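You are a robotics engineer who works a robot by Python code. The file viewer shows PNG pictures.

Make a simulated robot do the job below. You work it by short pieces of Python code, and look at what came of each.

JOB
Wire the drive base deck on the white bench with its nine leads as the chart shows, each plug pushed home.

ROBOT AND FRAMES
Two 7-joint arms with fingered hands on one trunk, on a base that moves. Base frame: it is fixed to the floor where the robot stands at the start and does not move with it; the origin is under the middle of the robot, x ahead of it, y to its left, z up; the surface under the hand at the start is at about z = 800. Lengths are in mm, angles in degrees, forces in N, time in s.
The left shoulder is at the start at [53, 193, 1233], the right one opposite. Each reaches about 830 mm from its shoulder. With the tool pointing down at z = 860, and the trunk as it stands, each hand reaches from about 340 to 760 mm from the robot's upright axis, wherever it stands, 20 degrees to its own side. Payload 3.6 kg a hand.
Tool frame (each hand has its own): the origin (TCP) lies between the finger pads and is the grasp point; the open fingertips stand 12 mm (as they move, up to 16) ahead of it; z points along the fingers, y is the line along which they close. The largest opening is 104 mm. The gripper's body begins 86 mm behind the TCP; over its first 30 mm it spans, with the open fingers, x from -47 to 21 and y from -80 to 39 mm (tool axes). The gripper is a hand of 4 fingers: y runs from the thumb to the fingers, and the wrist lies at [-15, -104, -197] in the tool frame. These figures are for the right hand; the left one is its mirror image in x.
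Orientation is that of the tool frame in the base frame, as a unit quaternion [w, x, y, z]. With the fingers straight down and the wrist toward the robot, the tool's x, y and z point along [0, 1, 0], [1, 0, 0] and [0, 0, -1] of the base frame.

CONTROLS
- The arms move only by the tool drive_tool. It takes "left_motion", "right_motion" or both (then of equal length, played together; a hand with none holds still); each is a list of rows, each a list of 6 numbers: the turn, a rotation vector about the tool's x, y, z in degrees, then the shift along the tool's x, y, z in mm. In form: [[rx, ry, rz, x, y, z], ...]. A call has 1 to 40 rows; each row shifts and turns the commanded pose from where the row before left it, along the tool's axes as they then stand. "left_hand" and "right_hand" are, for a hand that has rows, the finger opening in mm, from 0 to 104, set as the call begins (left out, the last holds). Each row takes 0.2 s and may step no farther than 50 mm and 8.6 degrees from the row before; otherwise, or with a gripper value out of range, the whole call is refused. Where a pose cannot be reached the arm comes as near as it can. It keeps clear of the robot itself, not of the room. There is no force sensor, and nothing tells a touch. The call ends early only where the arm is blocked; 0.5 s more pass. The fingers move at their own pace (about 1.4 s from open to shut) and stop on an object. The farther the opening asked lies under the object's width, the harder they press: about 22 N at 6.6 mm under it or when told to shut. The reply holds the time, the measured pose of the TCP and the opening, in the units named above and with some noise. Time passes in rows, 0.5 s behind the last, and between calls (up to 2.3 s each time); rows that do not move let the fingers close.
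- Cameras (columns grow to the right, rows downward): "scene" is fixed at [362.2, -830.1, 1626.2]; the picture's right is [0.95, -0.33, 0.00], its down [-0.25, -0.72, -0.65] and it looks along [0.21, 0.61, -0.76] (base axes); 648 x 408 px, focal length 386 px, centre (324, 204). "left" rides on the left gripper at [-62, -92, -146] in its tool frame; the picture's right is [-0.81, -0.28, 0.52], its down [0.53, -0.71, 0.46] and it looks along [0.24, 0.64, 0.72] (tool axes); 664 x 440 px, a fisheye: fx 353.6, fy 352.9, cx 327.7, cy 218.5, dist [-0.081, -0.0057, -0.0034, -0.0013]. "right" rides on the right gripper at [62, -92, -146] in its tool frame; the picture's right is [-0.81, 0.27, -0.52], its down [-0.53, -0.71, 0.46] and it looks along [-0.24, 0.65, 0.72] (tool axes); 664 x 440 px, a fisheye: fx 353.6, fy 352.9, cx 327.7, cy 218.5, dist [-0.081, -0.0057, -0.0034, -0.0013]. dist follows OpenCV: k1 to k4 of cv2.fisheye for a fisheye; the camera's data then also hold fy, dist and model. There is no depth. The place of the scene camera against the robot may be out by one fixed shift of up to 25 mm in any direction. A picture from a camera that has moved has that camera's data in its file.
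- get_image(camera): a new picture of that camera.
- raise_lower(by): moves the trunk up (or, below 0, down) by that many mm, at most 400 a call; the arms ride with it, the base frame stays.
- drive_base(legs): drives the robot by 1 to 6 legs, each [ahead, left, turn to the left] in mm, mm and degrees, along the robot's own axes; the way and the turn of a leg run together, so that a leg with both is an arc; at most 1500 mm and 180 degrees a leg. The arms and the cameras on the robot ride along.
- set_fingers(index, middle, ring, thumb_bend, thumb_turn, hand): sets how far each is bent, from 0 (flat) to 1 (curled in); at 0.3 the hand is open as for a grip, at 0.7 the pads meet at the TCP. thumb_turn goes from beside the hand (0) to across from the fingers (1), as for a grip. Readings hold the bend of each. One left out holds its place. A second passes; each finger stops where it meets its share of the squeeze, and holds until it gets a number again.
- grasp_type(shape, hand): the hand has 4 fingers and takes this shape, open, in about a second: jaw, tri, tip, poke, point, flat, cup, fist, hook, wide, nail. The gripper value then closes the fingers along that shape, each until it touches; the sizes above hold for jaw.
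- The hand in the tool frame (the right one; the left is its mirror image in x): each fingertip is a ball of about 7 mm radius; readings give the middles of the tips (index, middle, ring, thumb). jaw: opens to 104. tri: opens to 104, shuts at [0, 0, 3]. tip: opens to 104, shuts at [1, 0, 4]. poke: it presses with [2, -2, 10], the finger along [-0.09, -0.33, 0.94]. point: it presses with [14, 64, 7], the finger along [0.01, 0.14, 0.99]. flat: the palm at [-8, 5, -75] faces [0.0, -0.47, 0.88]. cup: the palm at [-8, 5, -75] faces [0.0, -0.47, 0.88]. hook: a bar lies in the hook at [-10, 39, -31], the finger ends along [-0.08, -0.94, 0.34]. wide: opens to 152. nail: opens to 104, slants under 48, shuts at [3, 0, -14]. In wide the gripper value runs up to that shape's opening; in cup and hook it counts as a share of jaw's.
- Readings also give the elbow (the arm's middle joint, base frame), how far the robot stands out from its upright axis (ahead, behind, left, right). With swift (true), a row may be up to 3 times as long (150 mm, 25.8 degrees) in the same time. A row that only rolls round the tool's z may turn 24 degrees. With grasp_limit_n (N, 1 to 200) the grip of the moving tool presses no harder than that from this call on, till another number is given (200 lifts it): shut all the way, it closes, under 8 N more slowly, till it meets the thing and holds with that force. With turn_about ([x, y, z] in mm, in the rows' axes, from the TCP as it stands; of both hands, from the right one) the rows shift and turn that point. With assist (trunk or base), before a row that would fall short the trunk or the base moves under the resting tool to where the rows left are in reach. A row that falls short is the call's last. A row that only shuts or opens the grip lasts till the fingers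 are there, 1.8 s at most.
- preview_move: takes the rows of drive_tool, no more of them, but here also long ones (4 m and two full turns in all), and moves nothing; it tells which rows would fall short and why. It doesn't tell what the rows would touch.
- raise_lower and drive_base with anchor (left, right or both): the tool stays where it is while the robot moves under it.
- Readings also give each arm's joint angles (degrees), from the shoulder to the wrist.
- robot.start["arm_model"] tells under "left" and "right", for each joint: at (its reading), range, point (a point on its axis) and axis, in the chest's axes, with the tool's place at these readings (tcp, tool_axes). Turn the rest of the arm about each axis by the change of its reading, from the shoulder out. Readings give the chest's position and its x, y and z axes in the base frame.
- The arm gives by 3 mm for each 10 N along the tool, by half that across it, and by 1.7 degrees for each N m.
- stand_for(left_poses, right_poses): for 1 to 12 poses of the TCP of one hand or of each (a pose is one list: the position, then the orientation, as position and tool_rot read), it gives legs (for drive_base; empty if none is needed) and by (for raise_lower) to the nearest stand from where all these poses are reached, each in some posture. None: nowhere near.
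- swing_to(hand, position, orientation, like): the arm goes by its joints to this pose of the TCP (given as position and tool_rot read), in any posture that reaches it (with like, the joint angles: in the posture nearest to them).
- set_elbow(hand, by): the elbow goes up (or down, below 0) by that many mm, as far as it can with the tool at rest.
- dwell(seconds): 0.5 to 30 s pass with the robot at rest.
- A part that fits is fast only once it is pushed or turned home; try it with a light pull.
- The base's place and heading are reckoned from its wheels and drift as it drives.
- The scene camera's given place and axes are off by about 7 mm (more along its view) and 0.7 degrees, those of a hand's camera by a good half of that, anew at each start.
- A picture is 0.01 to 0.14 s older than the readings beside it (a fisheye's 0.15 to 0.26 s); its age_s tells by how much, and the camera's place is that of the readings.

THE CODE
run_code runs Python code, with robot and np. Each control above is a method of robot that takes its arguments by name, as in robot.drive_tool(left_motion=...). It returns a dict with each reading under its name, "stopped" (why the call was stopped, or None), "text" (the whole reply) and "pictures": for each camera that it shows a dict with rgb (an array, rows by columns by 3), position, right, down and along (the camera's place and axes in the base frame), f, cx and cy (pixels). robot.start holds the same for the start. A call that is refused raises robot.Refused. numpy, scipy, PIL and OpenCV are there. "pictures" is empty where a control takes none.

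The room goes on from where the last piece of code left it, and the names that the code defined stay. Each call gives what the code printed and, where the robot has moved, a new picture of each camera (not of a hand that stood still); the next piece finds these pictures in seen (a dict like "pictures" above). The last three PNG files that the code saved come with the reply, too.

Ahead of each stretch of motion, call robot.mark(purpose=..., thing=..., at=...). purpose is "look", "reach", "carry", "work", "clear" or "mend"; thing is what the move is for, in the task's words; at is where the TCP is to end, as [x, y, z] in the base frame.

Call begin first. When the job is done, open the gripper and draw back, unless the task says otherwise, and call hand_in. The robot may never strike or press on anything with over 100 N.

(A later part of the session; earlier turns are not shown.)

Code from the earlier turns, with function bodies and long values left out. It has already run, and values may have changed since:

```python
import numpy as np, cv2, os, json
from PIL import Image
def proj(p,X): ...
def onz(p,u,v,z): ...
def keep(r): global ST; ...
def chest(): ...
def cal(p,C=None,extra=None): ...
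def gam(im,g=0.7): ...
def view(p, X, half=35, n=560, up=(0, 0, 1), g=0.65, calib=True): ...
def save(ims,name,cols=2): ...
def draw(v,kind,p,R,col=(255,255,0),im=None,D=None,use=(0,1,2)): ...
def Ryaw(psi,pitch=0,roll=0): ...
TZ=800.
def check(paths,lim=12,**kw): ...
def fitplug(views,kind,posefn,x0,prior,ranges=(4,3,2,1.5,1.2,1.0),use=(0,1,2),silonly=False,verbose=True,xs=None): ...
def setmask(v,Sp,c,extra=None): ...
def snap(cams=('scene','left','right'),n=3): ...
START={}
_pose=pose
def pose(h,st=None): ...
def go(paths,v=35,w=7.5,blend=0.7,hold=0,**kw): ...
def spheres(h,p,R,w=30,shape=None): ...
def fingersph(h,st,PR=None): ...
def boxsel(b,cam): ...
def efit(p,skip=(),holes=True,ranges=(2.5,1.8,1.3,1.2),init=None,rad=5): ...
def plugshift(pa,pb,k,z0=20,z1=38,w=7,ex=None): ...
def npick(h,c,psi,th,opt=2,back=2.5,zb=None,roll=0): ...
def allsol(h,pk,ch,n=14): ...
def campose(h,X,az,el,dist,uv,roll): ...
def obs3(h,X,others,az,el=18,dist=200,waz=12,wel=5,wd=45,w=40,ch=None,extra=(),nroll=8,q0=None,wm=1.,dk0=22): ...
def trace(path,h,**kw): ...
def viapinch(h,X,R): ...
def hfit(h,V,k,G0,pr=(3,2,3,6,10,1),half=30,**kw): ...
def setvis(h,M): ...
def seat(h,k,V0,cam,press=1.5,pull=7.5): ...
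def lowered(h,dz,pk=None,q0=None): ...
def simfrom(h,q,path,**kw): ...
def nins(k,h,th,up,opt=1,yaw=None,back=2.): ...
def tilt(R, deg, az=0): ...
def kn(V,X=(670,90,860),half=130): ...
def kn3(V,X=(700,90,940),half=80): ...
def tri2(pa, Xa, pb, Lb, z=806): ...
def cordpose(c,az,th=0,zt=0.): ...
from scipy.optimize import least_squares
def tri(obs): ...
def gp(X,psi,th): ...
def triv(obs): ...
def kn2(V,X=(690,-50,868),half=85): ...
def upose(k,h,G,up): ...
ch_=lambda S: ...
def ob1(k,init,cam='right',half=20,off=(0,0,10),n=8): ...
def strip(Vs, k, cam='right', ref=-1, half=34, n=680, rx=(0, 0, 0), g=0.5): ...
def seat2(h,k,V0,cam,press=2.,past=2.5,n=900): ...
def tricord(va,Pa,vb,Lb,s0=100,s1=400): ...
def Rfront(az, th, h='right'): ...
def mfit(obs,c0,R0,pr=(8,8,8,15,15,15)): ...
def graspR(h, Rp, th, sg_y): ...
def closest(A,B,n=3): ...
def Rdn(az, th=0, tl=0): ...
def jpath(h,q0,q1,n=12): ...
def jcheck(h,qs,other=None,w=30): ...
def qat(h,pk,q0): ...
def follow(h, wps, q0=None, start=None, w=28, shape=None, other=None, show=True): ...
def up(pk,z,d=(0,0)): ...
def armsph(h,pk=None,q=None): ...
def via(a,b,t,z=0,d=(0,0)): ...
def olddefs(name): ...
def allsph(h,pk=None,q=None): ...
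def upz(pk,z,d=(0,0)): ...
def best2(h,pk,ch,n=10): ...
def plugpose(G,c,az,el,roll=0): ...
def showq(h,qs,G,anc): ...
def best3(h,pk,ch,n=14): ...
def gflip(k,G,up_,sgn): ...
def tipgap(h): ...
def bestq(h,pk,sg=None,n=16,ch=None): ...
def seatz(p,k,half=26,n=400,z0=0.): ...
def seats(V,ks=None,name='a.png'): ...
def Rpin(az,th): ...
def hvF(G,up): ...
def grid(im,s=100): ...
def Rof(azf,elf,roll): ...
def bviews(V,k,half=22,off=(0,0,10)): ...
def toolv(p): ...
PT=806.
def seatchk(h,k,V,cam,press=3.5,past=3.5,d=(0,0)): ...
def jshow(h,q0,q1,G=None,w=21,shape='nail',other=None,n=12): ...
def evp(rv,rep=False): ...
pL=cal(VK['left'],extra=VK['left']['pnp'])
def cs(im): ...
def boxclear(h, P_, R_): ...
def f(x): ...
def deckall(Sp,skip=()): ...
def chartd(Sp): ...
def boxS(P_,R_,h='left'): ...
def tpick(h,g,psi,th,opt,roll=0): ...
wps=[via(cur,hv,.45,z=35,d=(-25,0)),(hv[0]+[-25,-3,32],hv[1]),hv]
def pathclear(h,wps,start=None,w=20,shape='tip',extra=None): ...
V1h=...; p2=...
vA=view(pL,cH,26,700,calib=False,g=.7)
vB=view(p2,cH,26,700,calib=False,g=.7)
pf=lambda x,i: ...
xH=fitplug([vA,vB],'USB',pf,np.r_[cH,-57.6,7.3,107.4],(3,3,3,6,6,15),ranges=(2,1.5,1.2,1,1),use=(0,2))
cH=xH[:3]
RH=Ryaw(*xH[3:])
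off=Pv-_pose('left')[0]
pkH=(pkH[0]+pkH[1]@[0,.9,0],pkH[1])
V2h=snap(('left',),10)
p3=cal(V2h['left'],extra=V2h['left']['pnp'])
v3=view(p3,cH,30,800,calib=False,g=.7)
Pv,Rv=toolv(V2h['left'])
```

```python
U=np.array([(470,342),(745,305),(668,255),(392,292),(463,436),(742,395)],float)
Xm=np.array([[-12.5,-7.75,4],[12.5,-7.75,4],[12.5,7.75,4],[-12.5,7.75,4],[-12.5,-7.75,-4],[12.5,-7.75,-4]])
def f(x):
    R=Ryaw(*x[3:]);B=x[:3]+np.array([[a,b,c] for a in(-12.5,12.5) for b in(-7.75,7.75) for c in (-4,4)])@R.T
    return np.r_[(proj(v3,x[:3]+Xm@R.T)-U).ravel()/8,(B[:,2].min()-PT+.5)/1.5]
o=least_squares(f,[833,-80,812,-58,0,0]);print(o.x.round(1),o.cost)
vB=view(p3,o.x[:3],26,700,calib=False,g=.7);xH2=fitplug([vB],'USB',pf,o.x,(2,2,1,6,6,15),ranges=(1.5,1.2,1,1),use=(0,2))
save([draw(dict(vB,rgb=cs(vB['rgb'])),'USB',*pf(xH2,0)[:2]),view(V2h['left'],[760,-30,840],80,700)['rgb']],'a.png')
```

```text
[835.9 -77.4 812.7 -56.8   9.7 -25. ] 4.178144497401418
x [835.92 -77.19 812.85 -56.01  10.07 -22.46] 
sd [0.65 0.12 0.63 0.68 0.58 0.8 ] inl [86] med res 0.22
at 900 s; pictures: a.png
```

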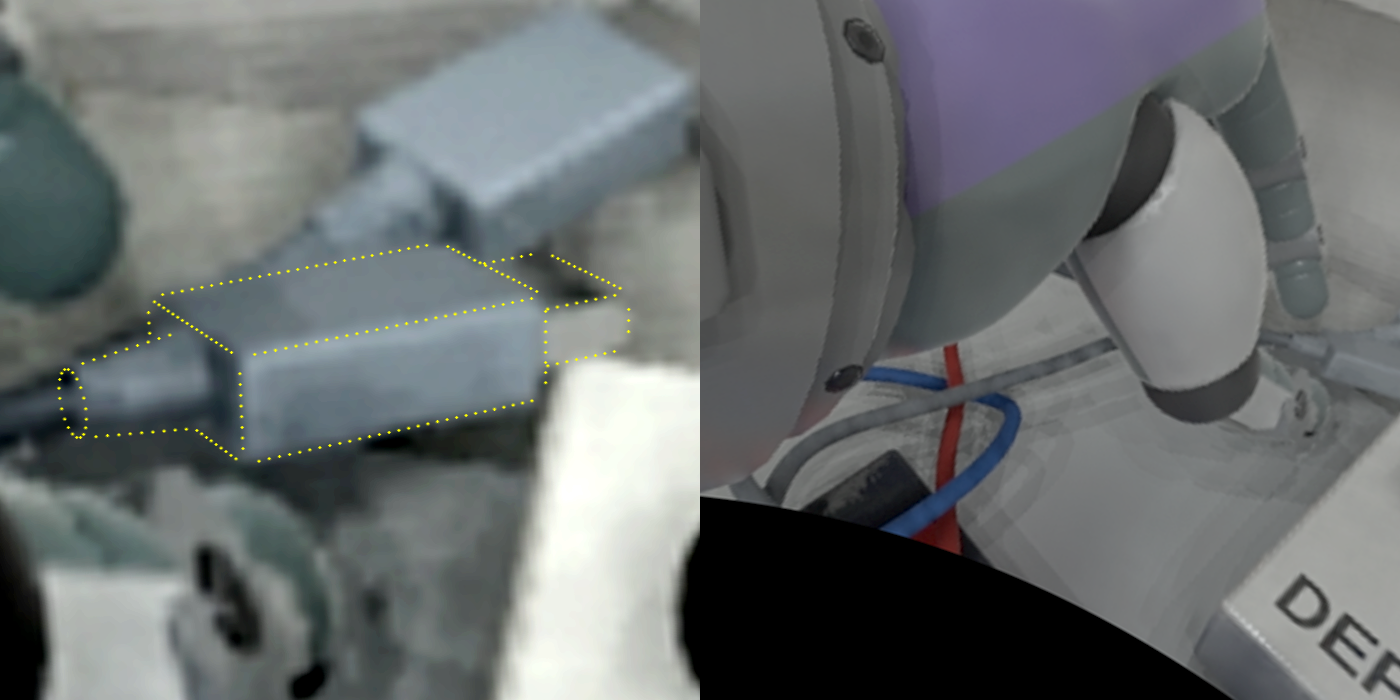

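```python
cH=xH2[:3];RH=Ryaw(*xH2[3:]);Pv,Rv=toolv(V2h['left']);off=Pv-_pose('left')[0]
g=cH-21*RH[:,0];print('sleeve in tool',Rv.T@(g-Pv),off)
P_,R_=pose('left');d=g-(Pv+Rv@[.3,-1.,3.7]);print(d)
pk=(_pose('left')[0]+d*[1,1,.8],R_);print('chart',chartd(spheres('left',*pk,20,'tip')))
Gs=(pk[1].T@(cH-off-pk[0]),pk[1].T@RH);print(Gs[0],Gs[1])
for psi in (0,15,30):
    c=np.array([765,140,TZ+5]);Rp=Ryaw(psi,8,-22);Rt=Rp@Gs[1].T;lay=(c-Rt@Gs[0],Rt)
    up1=(pk[0]+[-22,8,14],pk[1]);up2=(pk[0]+[-50,45,50],pk[1])
    print(psi,lay[0].round());follow('left',[up1,up2,via(up2,lay,.65,z=40),upz(lay,25),lay],start=pk,w=6,shape='tip')
    print('  L1 pick',best3('left',tpick('left',c,psi,52,1),chest(),6))
```

```text
sleeve in tool [3.41 1.6  6.05] [0.02 1.13 1.03]
[ 2.2   2.77 -3.07]
chart 19
[-14.14  -1.17  19.11] [[-0.7   0.4  -0.59]
 [-0.    0.82  0.57]
 [ 0.71  0.4  -0.58]]
0 [742. 140. 813.]
n 13 err 0.1 margin 43 {'back': 56, 'chart': 24, 'bench': -2, 'deck': -8} body 198 other 999 q [ 37  34 -22  83 -23 -70 126] elbow [326.  63. 980.]
  L1 pick s11 m11 c95 [55, 41, -11, 34, 107, -67, -161] e[388, 98, 1044] / s33 m33 c88 [58, 47, -33, 35, -52, 61, 16] e[386, 113, 1060]
15 [743. 134. 813.]
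n 15 err 0.1 margin 30 {'back': 56, 'chart': 24, 'bench': -2, 'deck': -6} body 188 other 999 q [ 44  26 -23  75 -30 -82 131] elbow [364.  24. 973.]
  L1 pick s40 m45 c69 [44, 22, 31, 58, -115, 68, 37] e[365, 29, 977]
30 [745. 129. 813.]
n 17 err 0.1 margin 21 {'back': 56, 'chart': 24, 'bench': -2, 'deck': -19} body 184 other 999 q [ 53  18 -22  60 -34 -91 139] elbow [410. -17. 985.]
  L1 pick s19 m19 c67 [63, 63, -74, 71, -143, -6, 153] e[348, 164, 1109] / s40 m42 c52 [37, 19, 26, 72, -122, 53, 56] e[334, 10, 954]
at 900 s; pictures: none, as the robot has not moved
```

```python
lay=tpick('left',[752,138,TZ+8.5],22,22,2,6)
q,_,_,_=follow('left',[up1,up2,via(up2,lay,.65,z=45),upz(lay,25),lay],start=pk,w=6,shape='tip')
print(pathclear('left',[up1,up2,via(up2,lay,.65,z=45),upz(lay,25),lay],start=pk,w=6));print(deckall(spheres('left',*lay,6,'tip')))
robot.mark(purpose='reach',thing='grey lead, cord sleeve of the plug for COMPUTER H',at=pk[0].round().tolist())
START['left']=pose('left');pkc=(START['left'][0]+d*[1,1,.8],R_)
go({'left':[pkc]},v=6)
keep(robot.drive_tool(left_motion=[[0]*6],left_hand=0,grasp_limit_n=12));print(ST['left_gripper_width'],ST['left_fingertips'])
robot.mark(purpose='carry',thing='grey lead plug for COMPUTER H, out from under the chart',at=lay[0].round().tolist())
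go({'left':[up1]},v=14)
Va=snap(('left',),6);Image.fromarray(cv2.resize(gam(Va['left']['rgb'],.7)[150:440,150:500],None,fx=3.5,fy=3.5,interpolation=cv2.INTER_CUBIC)).save('a.png');print(ST['left_gripper_width'],ST['left_fingertips'])
```

```text
n 17 err 0.1 margin 18 {'back': 56, 'chart': 24, 'bench': -1, 'deck': 14} body 212 other 999 q [ 59  25 -27  59 -13 -93 126] elbow [ 429.   15. 1014.]
[[ 21  21  22  28  37  46  54  62  67  69  71  73  74  76  77  79  81  83  84  86  88  90  92  94  87  79  72  65  57  50  44  41  41  41  41]
 [ 33  33  36  45  56  66  74  81  86  89  92  95  97 100 102 105 107 110 112 115 117 119 122 124 120 115 110 105 100  95  91  88  88  88  88]
 [ 14  14  14  16  22  27  33  37  39  40  42  43  45  47  50  52  55  57  60  63  66  70  72  73  73  73  74  75  77  79  80  77  71  68  68]]
{}
left at [824.4 -59.8 822.2] err [ 2.03 -0.    4.05] 0.61 deg w 19.2 q [ 50.  37. -41.  78.   6. -31.  89.] elbow [378.2, 69.9, 1008.2] t 900.8
0.0 [[-0.5, 7.9, 3.4], [8.6, -4.1, -48.1], [24.5, -7.2, -54.9], [-0.4, -4.9, 2.5]]
left at [803.5 -51.5 832.8] err [ 1.9  -0.07 -0.64] 0.59 deg w 0.0 q [ 47.  41. -41.  85.   5. -34.  91.] elbow [360.0, 90.1, 1016.8] t 903.6
0.0 [[-1.9, 3.8, 2.8], [7.2, -2.4, -56.7], [24.6, -4.6, -63.4], [-0.4, -2.2, 1.4]]
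at 904 s; pictures: scene, left, a.png
```

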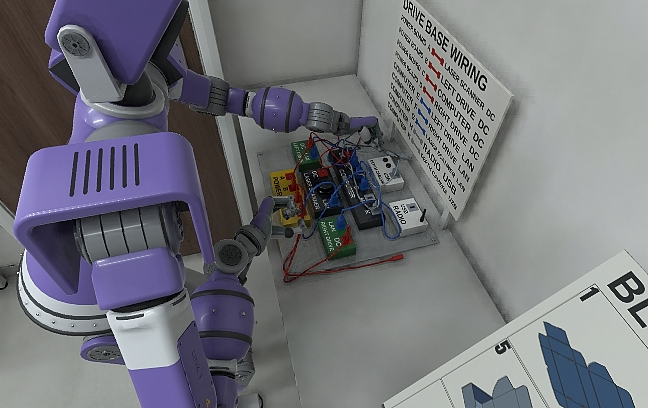

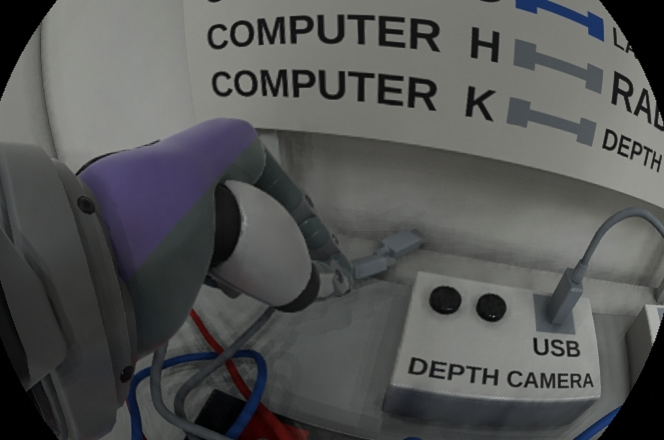

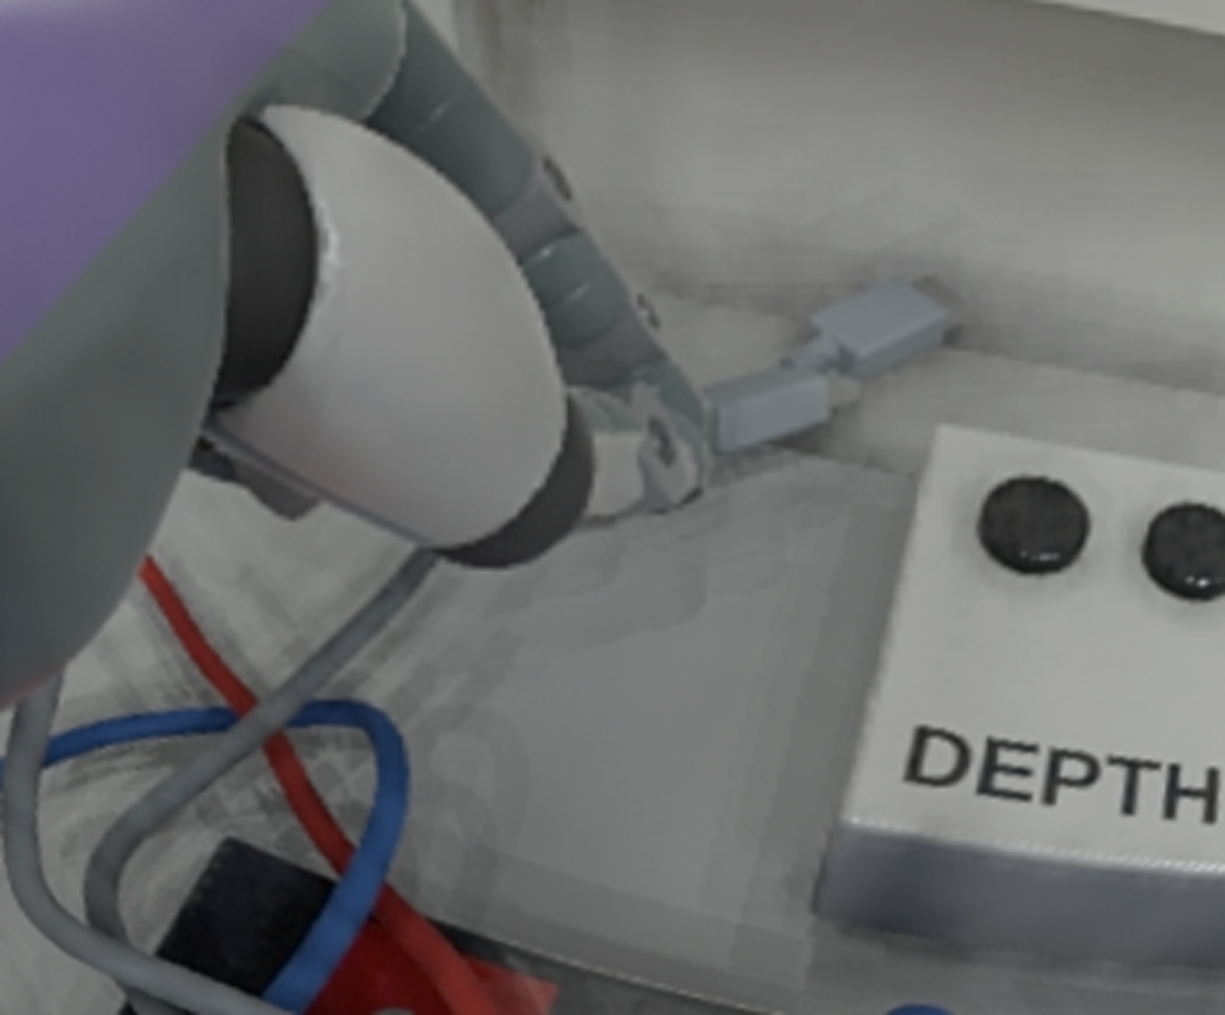

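```python
V3h=snap(('left','scene'),12);efit(V3h['left'],holes=False,init=V2h['left']['pnp']);p4=cal(V3h['left'],extra=V3h['left']['pnp'])
vB=view(p4,[830,-72,814],26,700,calib=False,g=.7)
best=[]
for r0 in (-22,-45,-65):
    x=fitplug([vB],'USB',pf,np.r_[832,-74,813.5,-56,8,r0],(4,4,1.5,6,6,20),ranges=(4,3,2,1.5,1.2,1,1),use=(0,2));best.append(x)
save([cs(vB['rgb'])]+[draw(dict(vB,rgb=cs(vB['rgb'])),'USB',*pf(x,0)[:2]) for x in best],'a.png')
Image.fromarray(cv2.resize(gam(V3h['scene']['rgb'],.8)[80:200,280:420],None,fx=9,fy=9,interpolation=cv2.INTER_CUBIC)).save('b.png')
```

```text
left 0 298 med 0.22 [-0.03 -0.35  0.06 -0.08  1.46 -0.28] sd [0.19 0.27 0.21]
x [833.9  -72.37 813.96 -54.23   7.97 -23.67] 
sd [1.34 0.29 1.25 1.45 1.28 0.84] inl [46] med res 0.13
x [832.65 -72.4  813.7  -56.03  11.47 -31.03] 
sd [1.35 0.44 1.26 2.23 2.05 1.4 ] inl [32] med res 0.13
x [833.27 -72.44 813.94 -54.42   9.98 -65.13] 
sd [1.22 0.57 1.19 2.85 2.81 0.91] inl [44] med res 0.23
at 904 s; pictures: a.png, b.png
```

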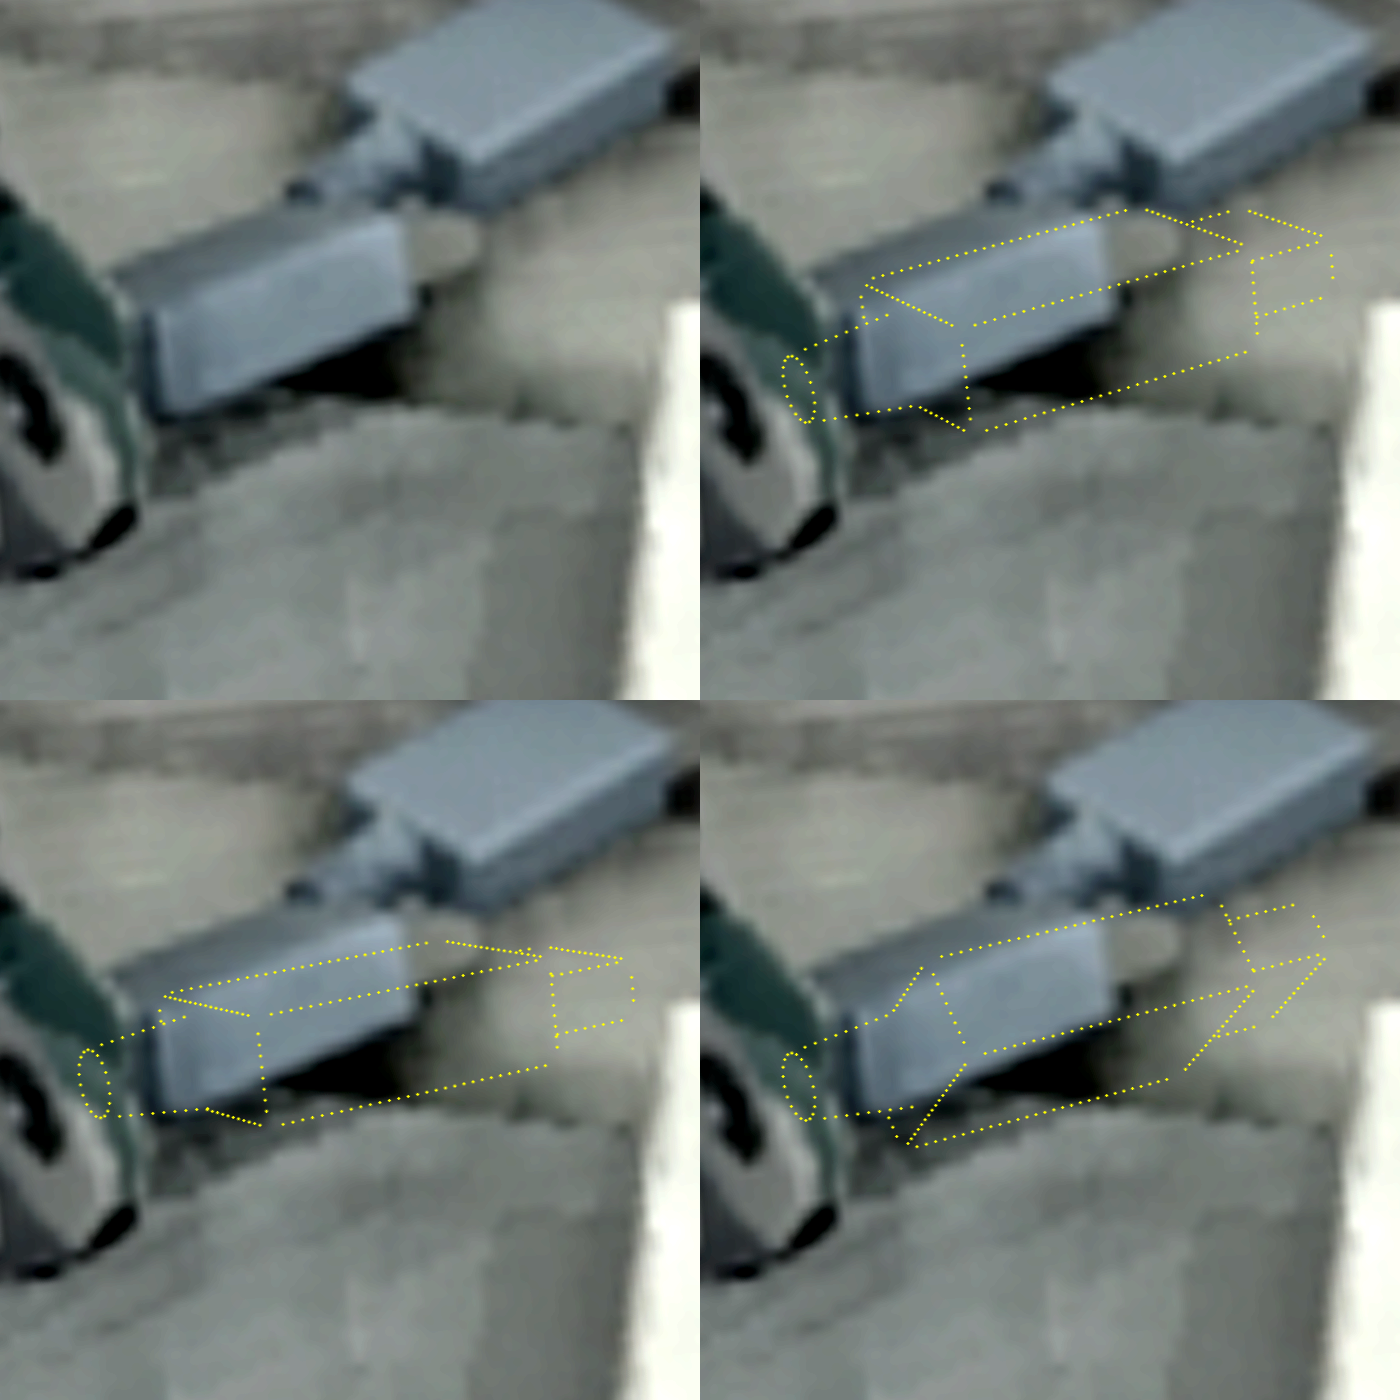

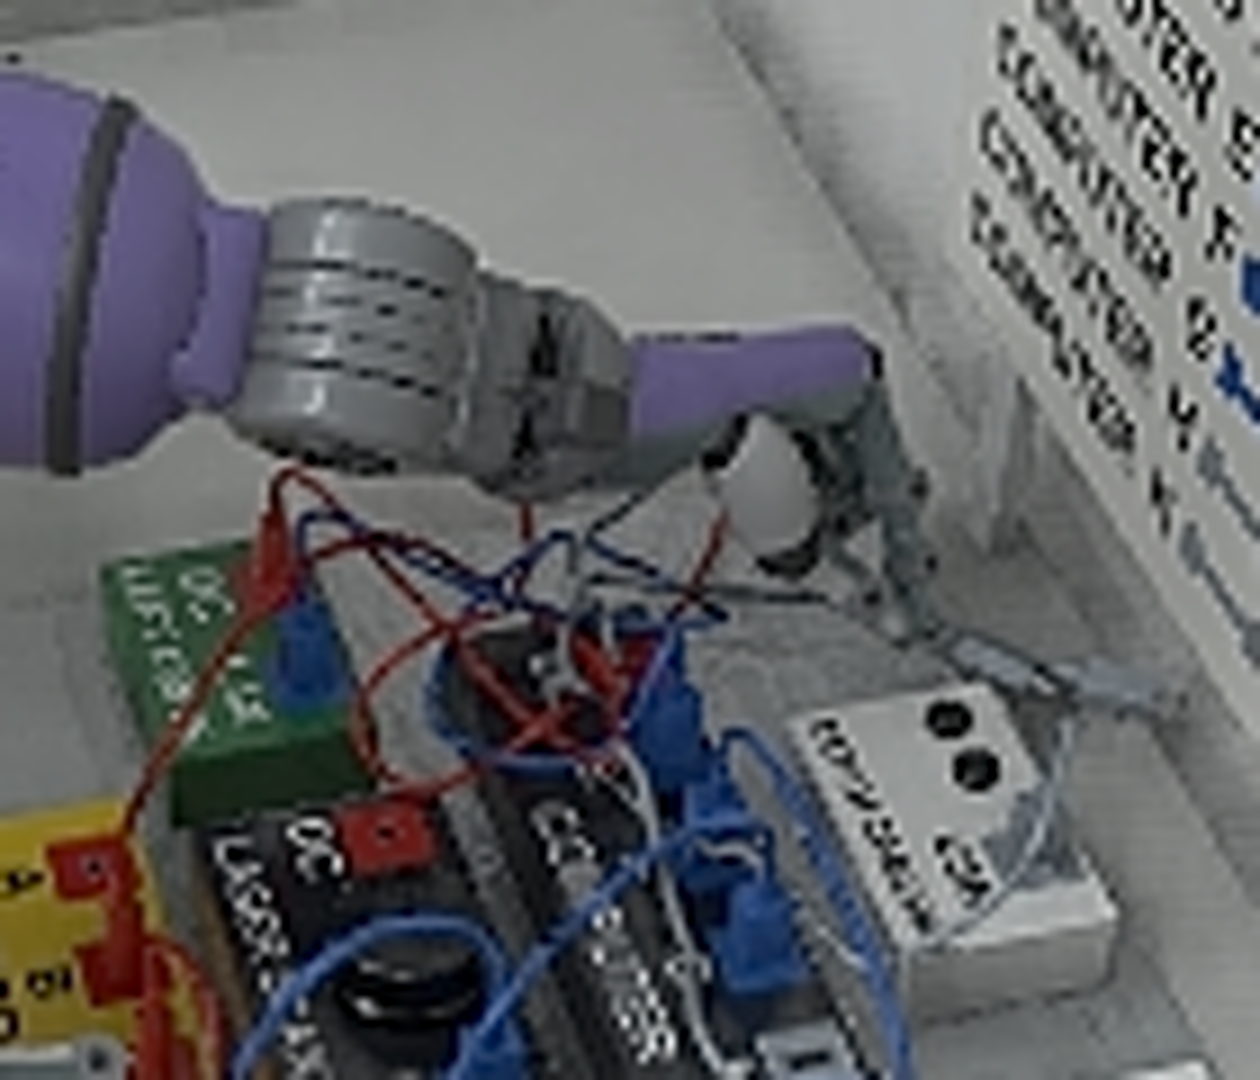

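```python
robot.mark(purpose='mend',thing='grey lead, cord behind the plug for COMPUTER H',at=[802,-36,826])
hv=tpick('left',[801,-38,842],-52,24,2,0)
print(chartd(spheres('left',*hv,28,'tip')),chartd(boxS(*hv)))
go({'left':[hv]},v=12,left_hand=28,grasp_limit_n=200,hold=1)
V4=snap(('left','scene'),10);efit(V4['left'],holes=False,init=V3h['left']['pnp']);p5=cal(V4['left'],extra=V4['left']['pnp'])
va=view(p5,[808,-45,822],50,900,calib=False,g=.7);vb=view(V4['scene'],[808,-45,822],60,900,g=.9)
save([grid(cs(va['rgb'])),grid(cs(vb['rgb']))],'a.png')
```

```text
26 37
left at [802.1 -37.2 845.2] err [ 1.98 -0.32  0.  ] 0.31 deg w 27.2 q [ 58.  41. -45.  85.  22. -56.  84.] elbow [394.4, 87.2, 1040.2] t 905.1
left 0 188 med 0.17 [ 0.1  -0.46  0.26 -1.14  0.74 -1.16] sd [0.5  0.45 0.22]
at 905 s; pictures: scene, left, a.png
```

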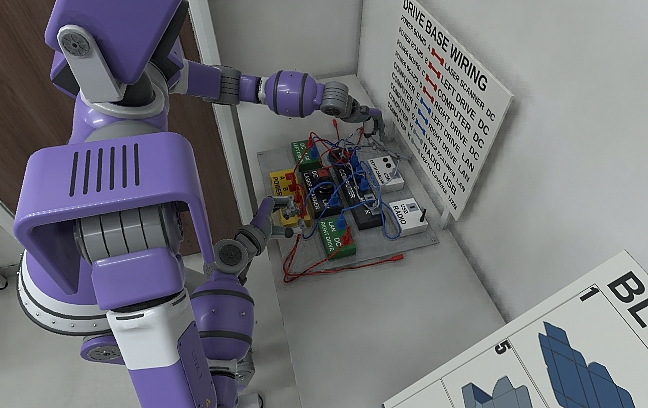

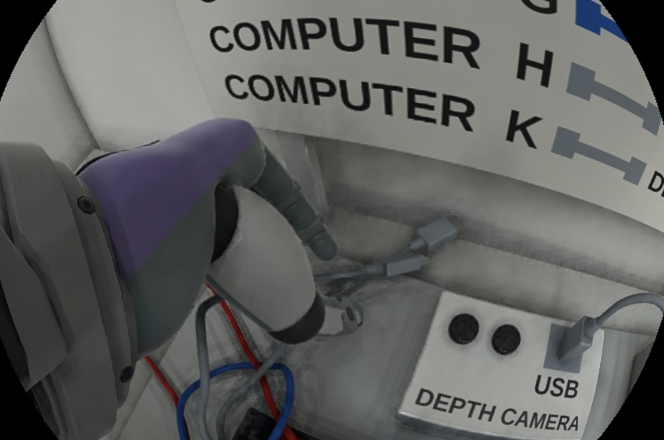

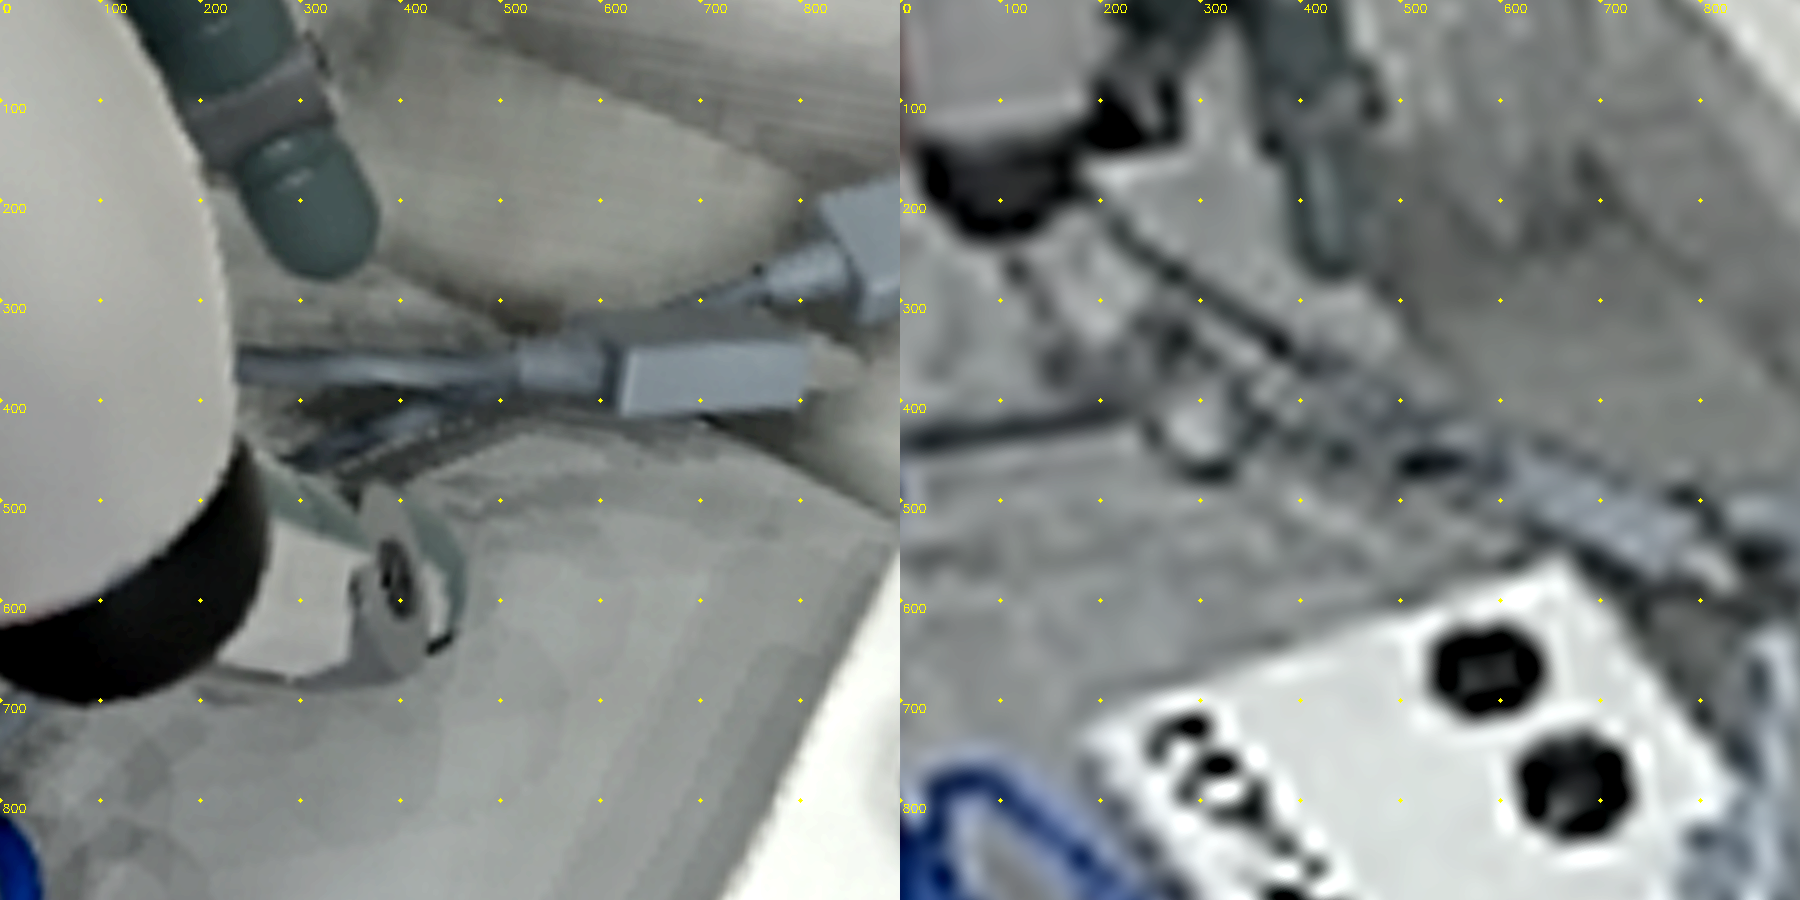

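```python
T=tricord(va,[(245,365),(320,365),(400,368),(470,372),(520,368),(600,372)],vb,[(120,130),(195,205),(275,280),(385,350),(470,410),(560,460),(680,510),(780,555)]);print(T)
print(tricord(va,[(295,463),(380,428),(450,400)],vb,[(0,440),(220,418),(400,440),(530,462),(700,500)]))
Pv,Rv=toolv(V4['left']);print('in tool',((T[:,:3]-Pv)@Rv).round(1),Pv-_pose('left')[0])
for z in (812,815,818): print(onz(va,715,378,z+3),onz(va,600,372,z))
```

```text
[[802.5 -23.1 831.8   0.5]
 [810.  -27.7 824.4   0.3]
 [818.4 -33.2 815.5   0.3]
 [822.6 -40.3 813.7   0.4]
 [827.9 -44.5 810.1   0.4]
 [830.9 -53.7 811.6   0.4]]
[[801.8 -28.2 815.1   0.5]
 [811.1 -34.3 813.5   0.2]
 [819.1 -39.4 811.8   0.6]]
in tool [[ 13.3   8.3   7.9]
 [  8.8  11.3  18. ]
 [  3.8  14.5  30.1]
 [ -2.9  13.4  35. ]
 [ -7.4  14.9  41. ]
 [-16.4  11.6  43.3]] [-0.76  1.83 -0.85]
[834.23 -66.83 815.  ] [830.63 -53.81 812.  ]
[832.38 -67.21 818.  ] [828.86 -54.38 815.  ]
[830.52 -67.58 821.  ] [827.09 -54.96 818.  ]
at 905 s; pictures: none, as the robot has not moved
```

```python
off=Pv-_pose('left')[0]
pk=tpick('left',np.array([802.5,-23.1,831.5])-off-[1.2,0,0],-40,14,2,0);pk=(pk[0]+pk[1]@[0,.8,0],pk[1])
print(chartd(spheres('left',*pk,28,'tip')),chartd(boxS(*pk)));follow('left',[pk],w=28,shape='tip')
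if chartd(spheres('left',*pk,28,'tip'))>8:
    go({'left':[pk]},v=10,w=5)
    V5=snap(('left','scene'),10);efit(V5['left'],holes=False,init=V4['left']['pnp']);p5=cal(V5['left'],extra=V5['left']['pnp'])
    va=view(p5,[805,-28,828],40,900,calib=False,g=.7);vb=view(V5['scene'],[805,-28,828],50,900,g=.9)
    Pv,Rv=toolv(V5['left']);ims=[]
    for w in (va,vb):
        im=grid(cs(w['rgb']))
        for t in np.linspace(-14,14,9): u=proj(w,Pv+Rv@[0,t,3.5]);cv2.circle(im,(int(u[0]),int(u[1])),3,(255,0,0),-1)
        ims.append(im)
    save(ims,'a.png')
```

```text
26 32
n 5 err 0.0 margin 42 {'chart': 22, 'bench': 21, 'deck': 34} body 237 other 999 q [ 63  35 -47  79  15 -73  89] elbow [ 425.   57. 1038.]
left at [802.9 -23.5 835.2] err [ 0.97  0.27 -0.55] 0.43 deg w 27.2 q [ 62.  34. -46.  79.  14. -73.  89.] elbow [426.5, 56.7, 1038.0] t 906.6
left 0 140 med 0.26 [ 0.03 -0.13  0.04 -0.74  1.28  1.07] sd [0.57 0.49 0.18]
at 907 s; pictures: scene, left, a.png
```

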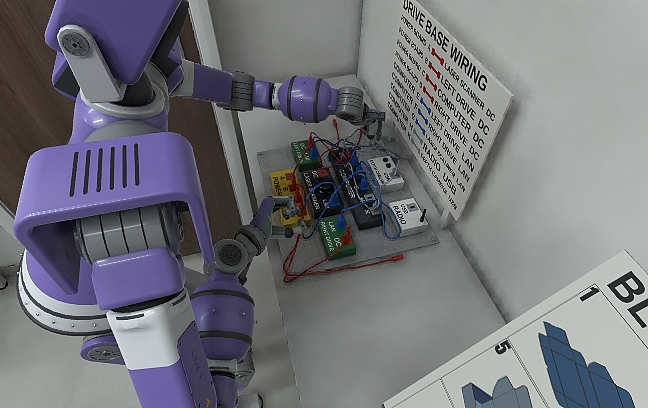

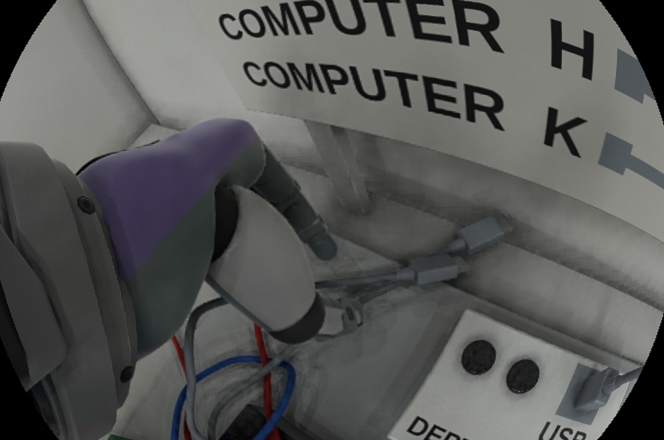

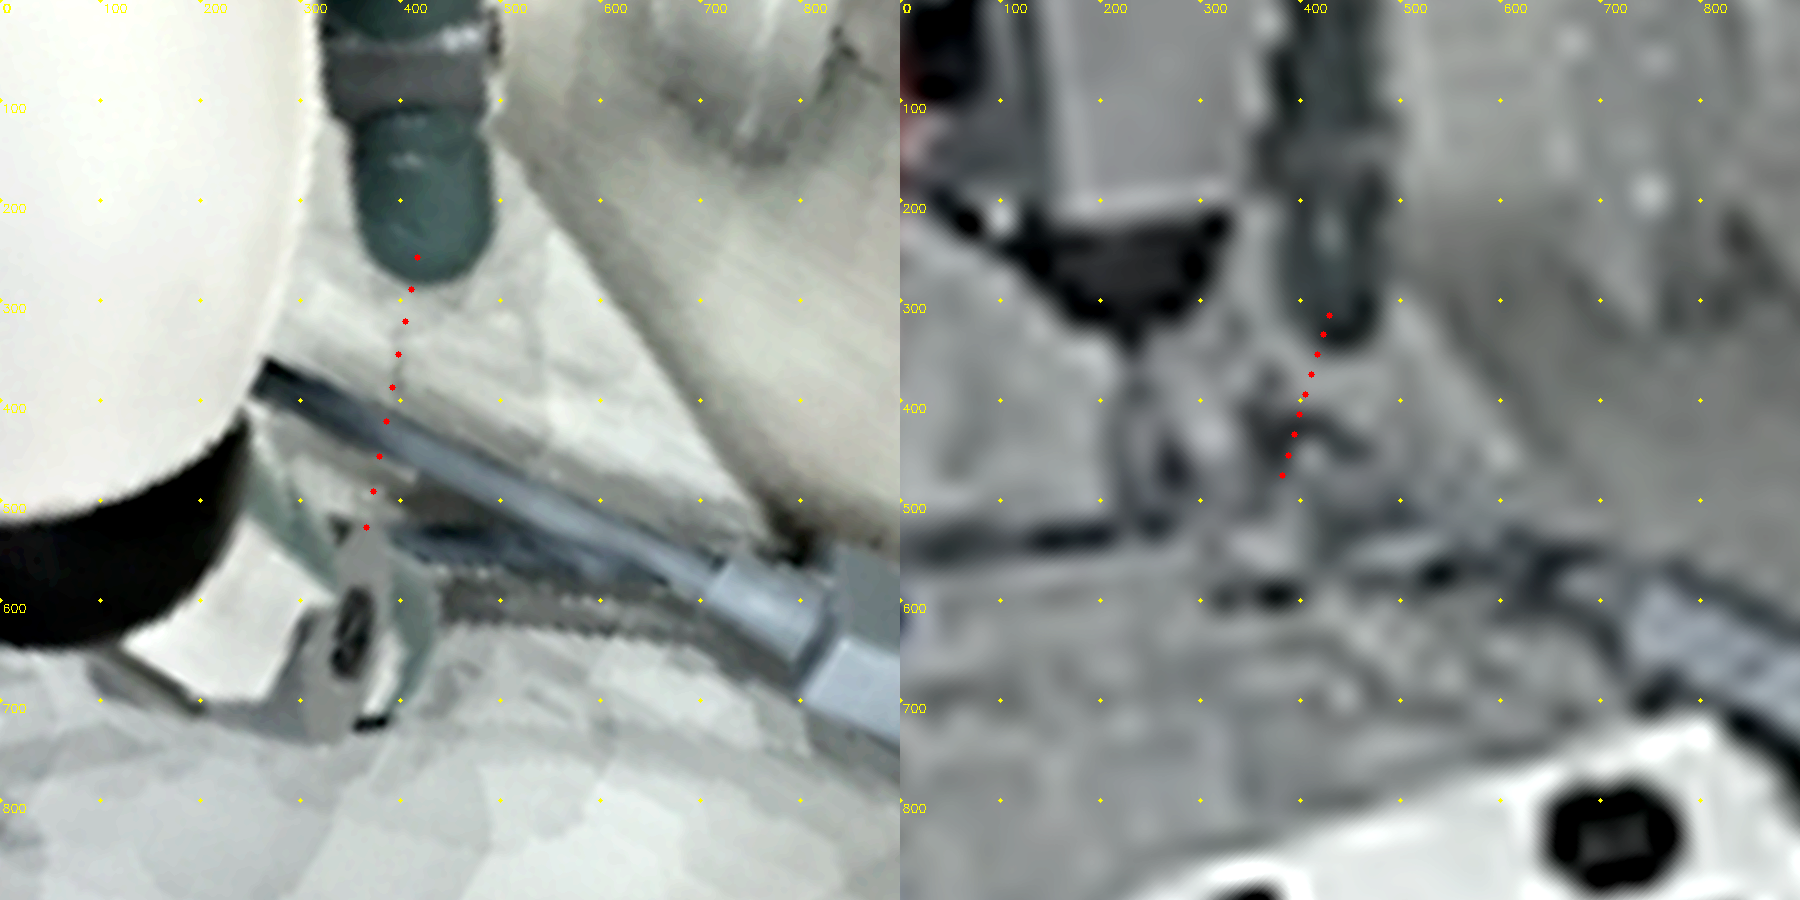

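```python
P_,R_=pose('left');go({'left':[(P_+R_@[0,-1,2.2],R_)]},v=6)
keep(robot.drive_tool(left_motion=[[0]*6],left_hand=0,grasp_limit_n=12));print(ST['left_gripper_width'],ST['left_fingertips'])
robot.mark(purpose='carry',thing='grey lead plug for COMPUTER H, out from under the chart',at=[745,135,825])
P_,R_=pose('left');go({'left':[(P_+[-22,28,14],R_)]},v=16)
Va=snap(('left',),6);Image.fromarray(cv2.resize(gam(Va['left']['rgb'],.7)[150:440,150:550],None,fx=3.5,fy=3.5,interpolation=cv2.INTER_CUBIC)).save('a.png');print(ST['left_gripper_width'],ST['left_fingertips'])
```

```text
left at [802.9 -26.2 834.9] err [ 1.21 -1.32  1.29] 0.52 deg w 27.2 q [ 62.  34. -46.  79.  14. -73.  89.] elbow [426.5, 56.7, 1038.0] t 907.4
0.0 [[-2.7, 5.8, 4.8], [9.1, -4.2, -46.6], [24.7, -7.1, -56.0], [-0.3, -9.2, 4.4]]
left at [781.5   3.3 846.5] err [ 1.81  0.18 -1.11] 0.52 deg w 0.0 q [ 60.  41. -46.  86.  17. -74.  89.] elbow [405.4, 86.4, 1043.9] t 910.3
0.0 [[-0.7, 4.7, 4.8], [7.5, -2.9, -58.1], [24.2, -5.7, -65.1], [-0.3, -9.2, 4.4]]
at 910 s; pictures: scene, left, a.png
```

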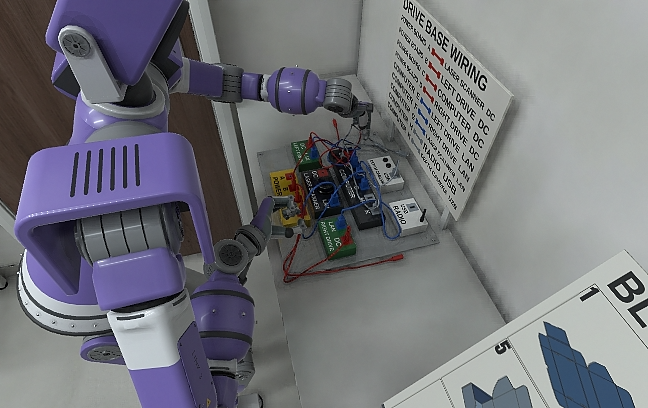

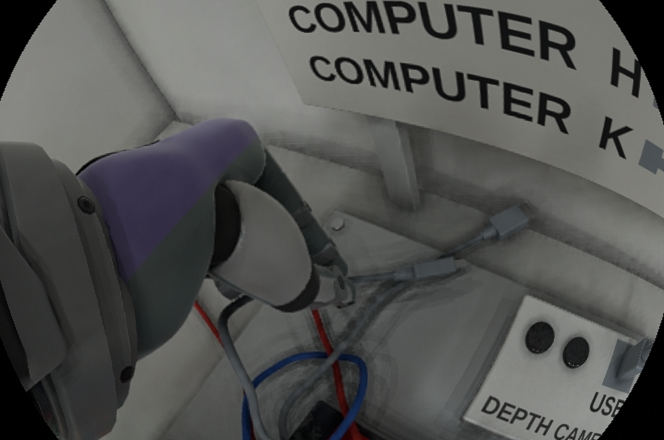

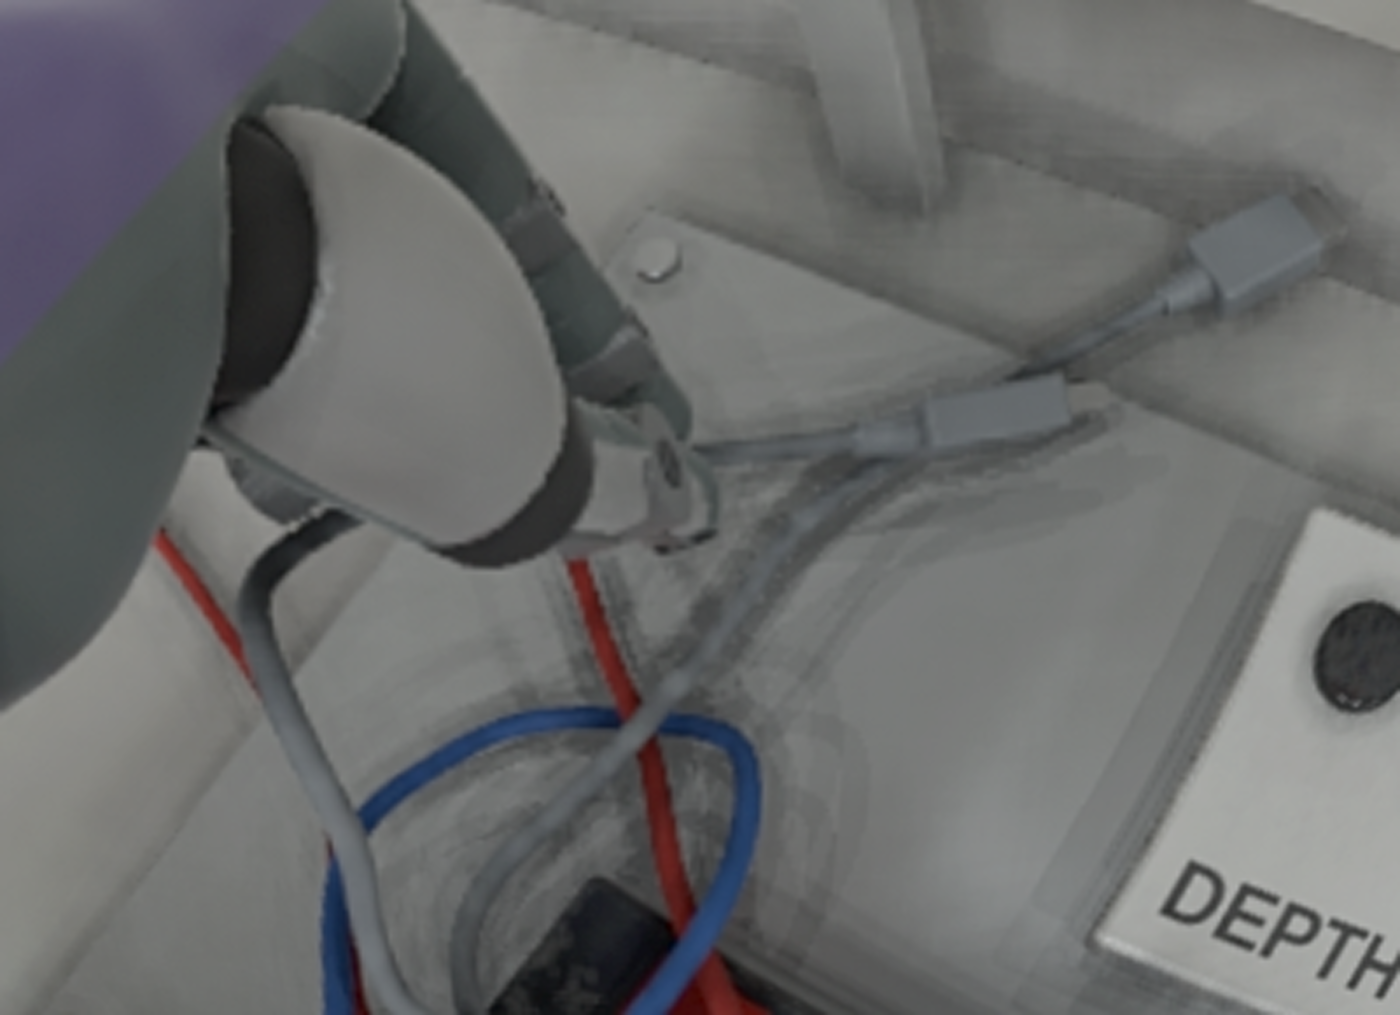

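```python
V6=snap(('left','scene'),12);efit(V6['left'],holes=False,init=V5['left']['pnp']);p6=cal(V6['left'],extra=V6['left']['pnp']);Pv,Rv=toolv(V6['left'])
vB=view(p6,[812,-38,825],36,800,calib=False,g=.7);vb=view(V6['scene'],[812,-38,825],50,800,g=.9)
save([grid(cs(vB['rgb'])),grid(cs(vb['rgb']))],'a.png')
```

```text
left 0 132 med 0.29 [ 0.77 -0.83  0.22 -3.   -1.37  0.32] sd [1.01 0.92 0.29]
at 910 s; pictures: a.png
```

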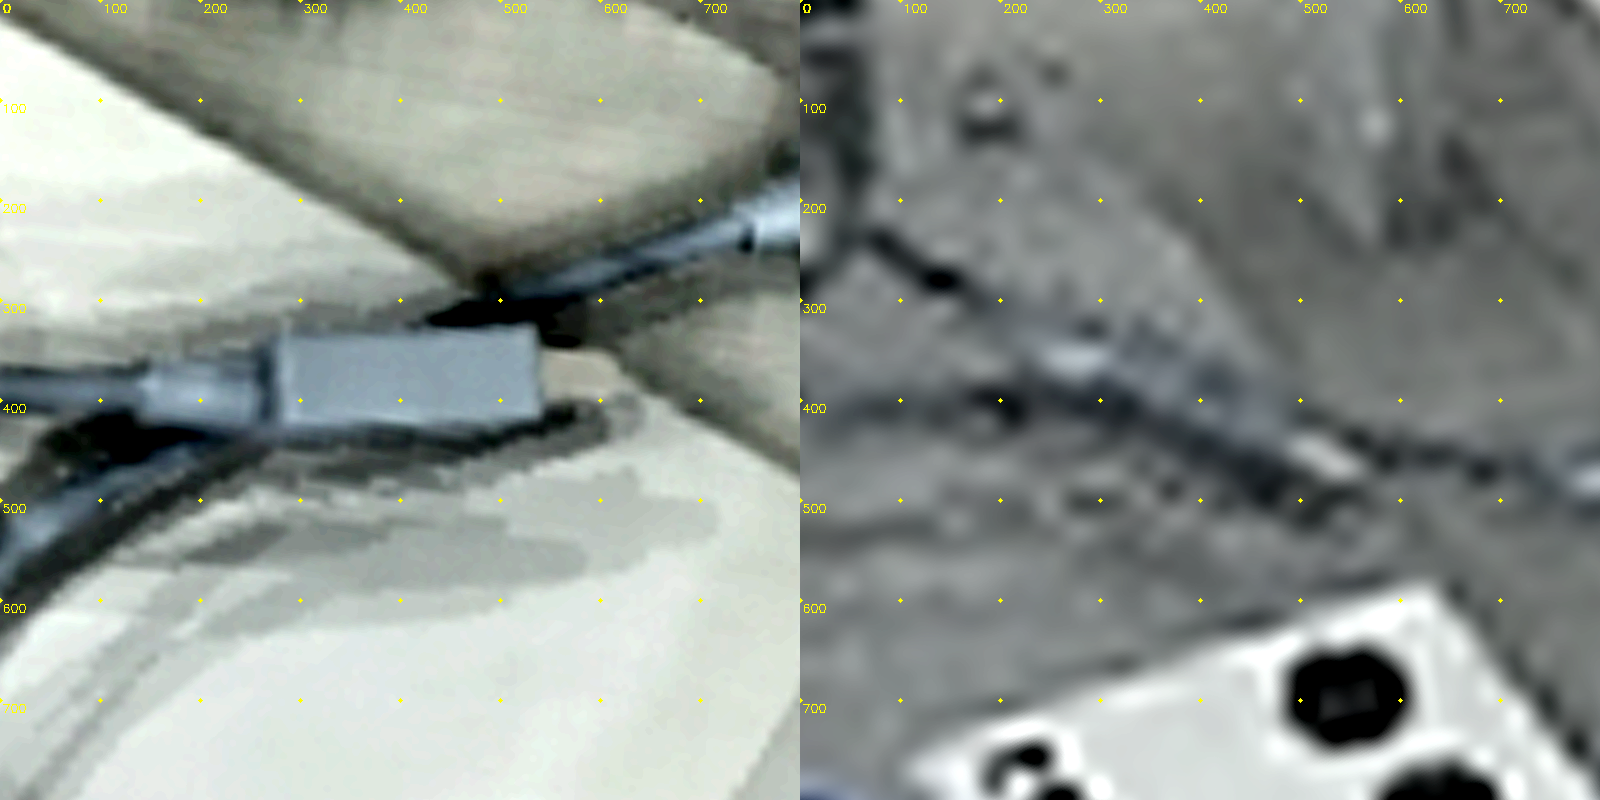

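```python
cur=pose('left')
for psi,th,roll in [(20,10,0),(20,10,-10),(10,10,-12),(10,20,-15),(20,20,-12)]:
    lay=tpick('left',[724,108,TZ+17],psi+8,th,2,roll)
    print(psi,th,roll,end=' ');follow('left',[via(cur,lay,.5,z=38),upz(lay,22),lay],w=2,shape='tip')
```

```text
20 10 0 n 12 err 0.0 margin 7 {'chart': 32, 'bench': 8, 'deck': 45} body 228 other 999 q [  65   29  -36   60    9 -106  129] elbow [ 444.   33. 1040.]
20 10 -10 n 12 err 0.0 margin 10 {'chart': 47, 'bench': 6, 'deck': 45} body 234 other 999 q [  62   33  -31   67   17 -102  129] elbow [ 425.   55. 1037.]
10 10 -12 n 11 err 0.0 margin 15 {'chart': 50, 'bench': 6, 'deck': 45} body 240 other 999 q [ 59  37 -32  72  21 -98 122] elbow [ 409.   74. 1038.]
10 20 -15 n 11 err 0.0 margin 20 {'chart': 50, 'bench': 5, 'deck': 45} body 240 other 999 q [ 51  40 -28  81  18 -92 131] elbow [ 378.   87. 1025.]
20 20 -12 n 13 err 0.0 margin 14 {'chart': 50, 'bench': 6, 'deck': 45} body 232 other 999 q [ 54  35 -28  77  13 -99 138] elbow [ 396.   65. 1020.]
at 910 s; pictures: none, as the robot has not moved
```

```python
lay=tpick('left',[724,108,TZ+19],22,12,2,-16)
wps=[via(cur,lay,.5,z=32),upz(lay,22),lay]
if check({'left':wps},lim=5):
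    go({'left':wps},v=28)
    V7=snap(('left','scene'),10);print(ST['left_fingertips'])
    va=view(V7['left'],[765,125,810],50,900,g=.7);vb=view(V7['scene'],[750,90,815],100,900,g=.9)
    save([grid(cs(va['rgb'])),grid(cs(vb['rgb']))],'a.png')
```

```text
left max err 0.3 q end [ 57.  38. -28.  73.  22. -97. 126.] elbow [ 402.   77. 1035.] wrist [ 689.   43. 1035.]
  clear {'left': 242, 'door': 136, 'back': 94, 'chart': 50, 'poster': 627, 'bench': 8, 'deck': 46} q6 max 100 worst elbow y 130
rows 12 between arms 231
left at [725.4 108.2 823.8] err [ 2.43 -0.4   0.06] 0.40 deg w 0.0 q [ 57.  37. -27.  73.  21. -97. 125.] elbow [403.1, 73.5, 1032.4] t 913.2
[[-1.0, 5.4, 3.7], [8.2, -2.1, -59.4], [24.9, -4.8, -66.0], [1.0, -7.3, 4.4]]
at 913 s; pictures: scene, left, a.png
```

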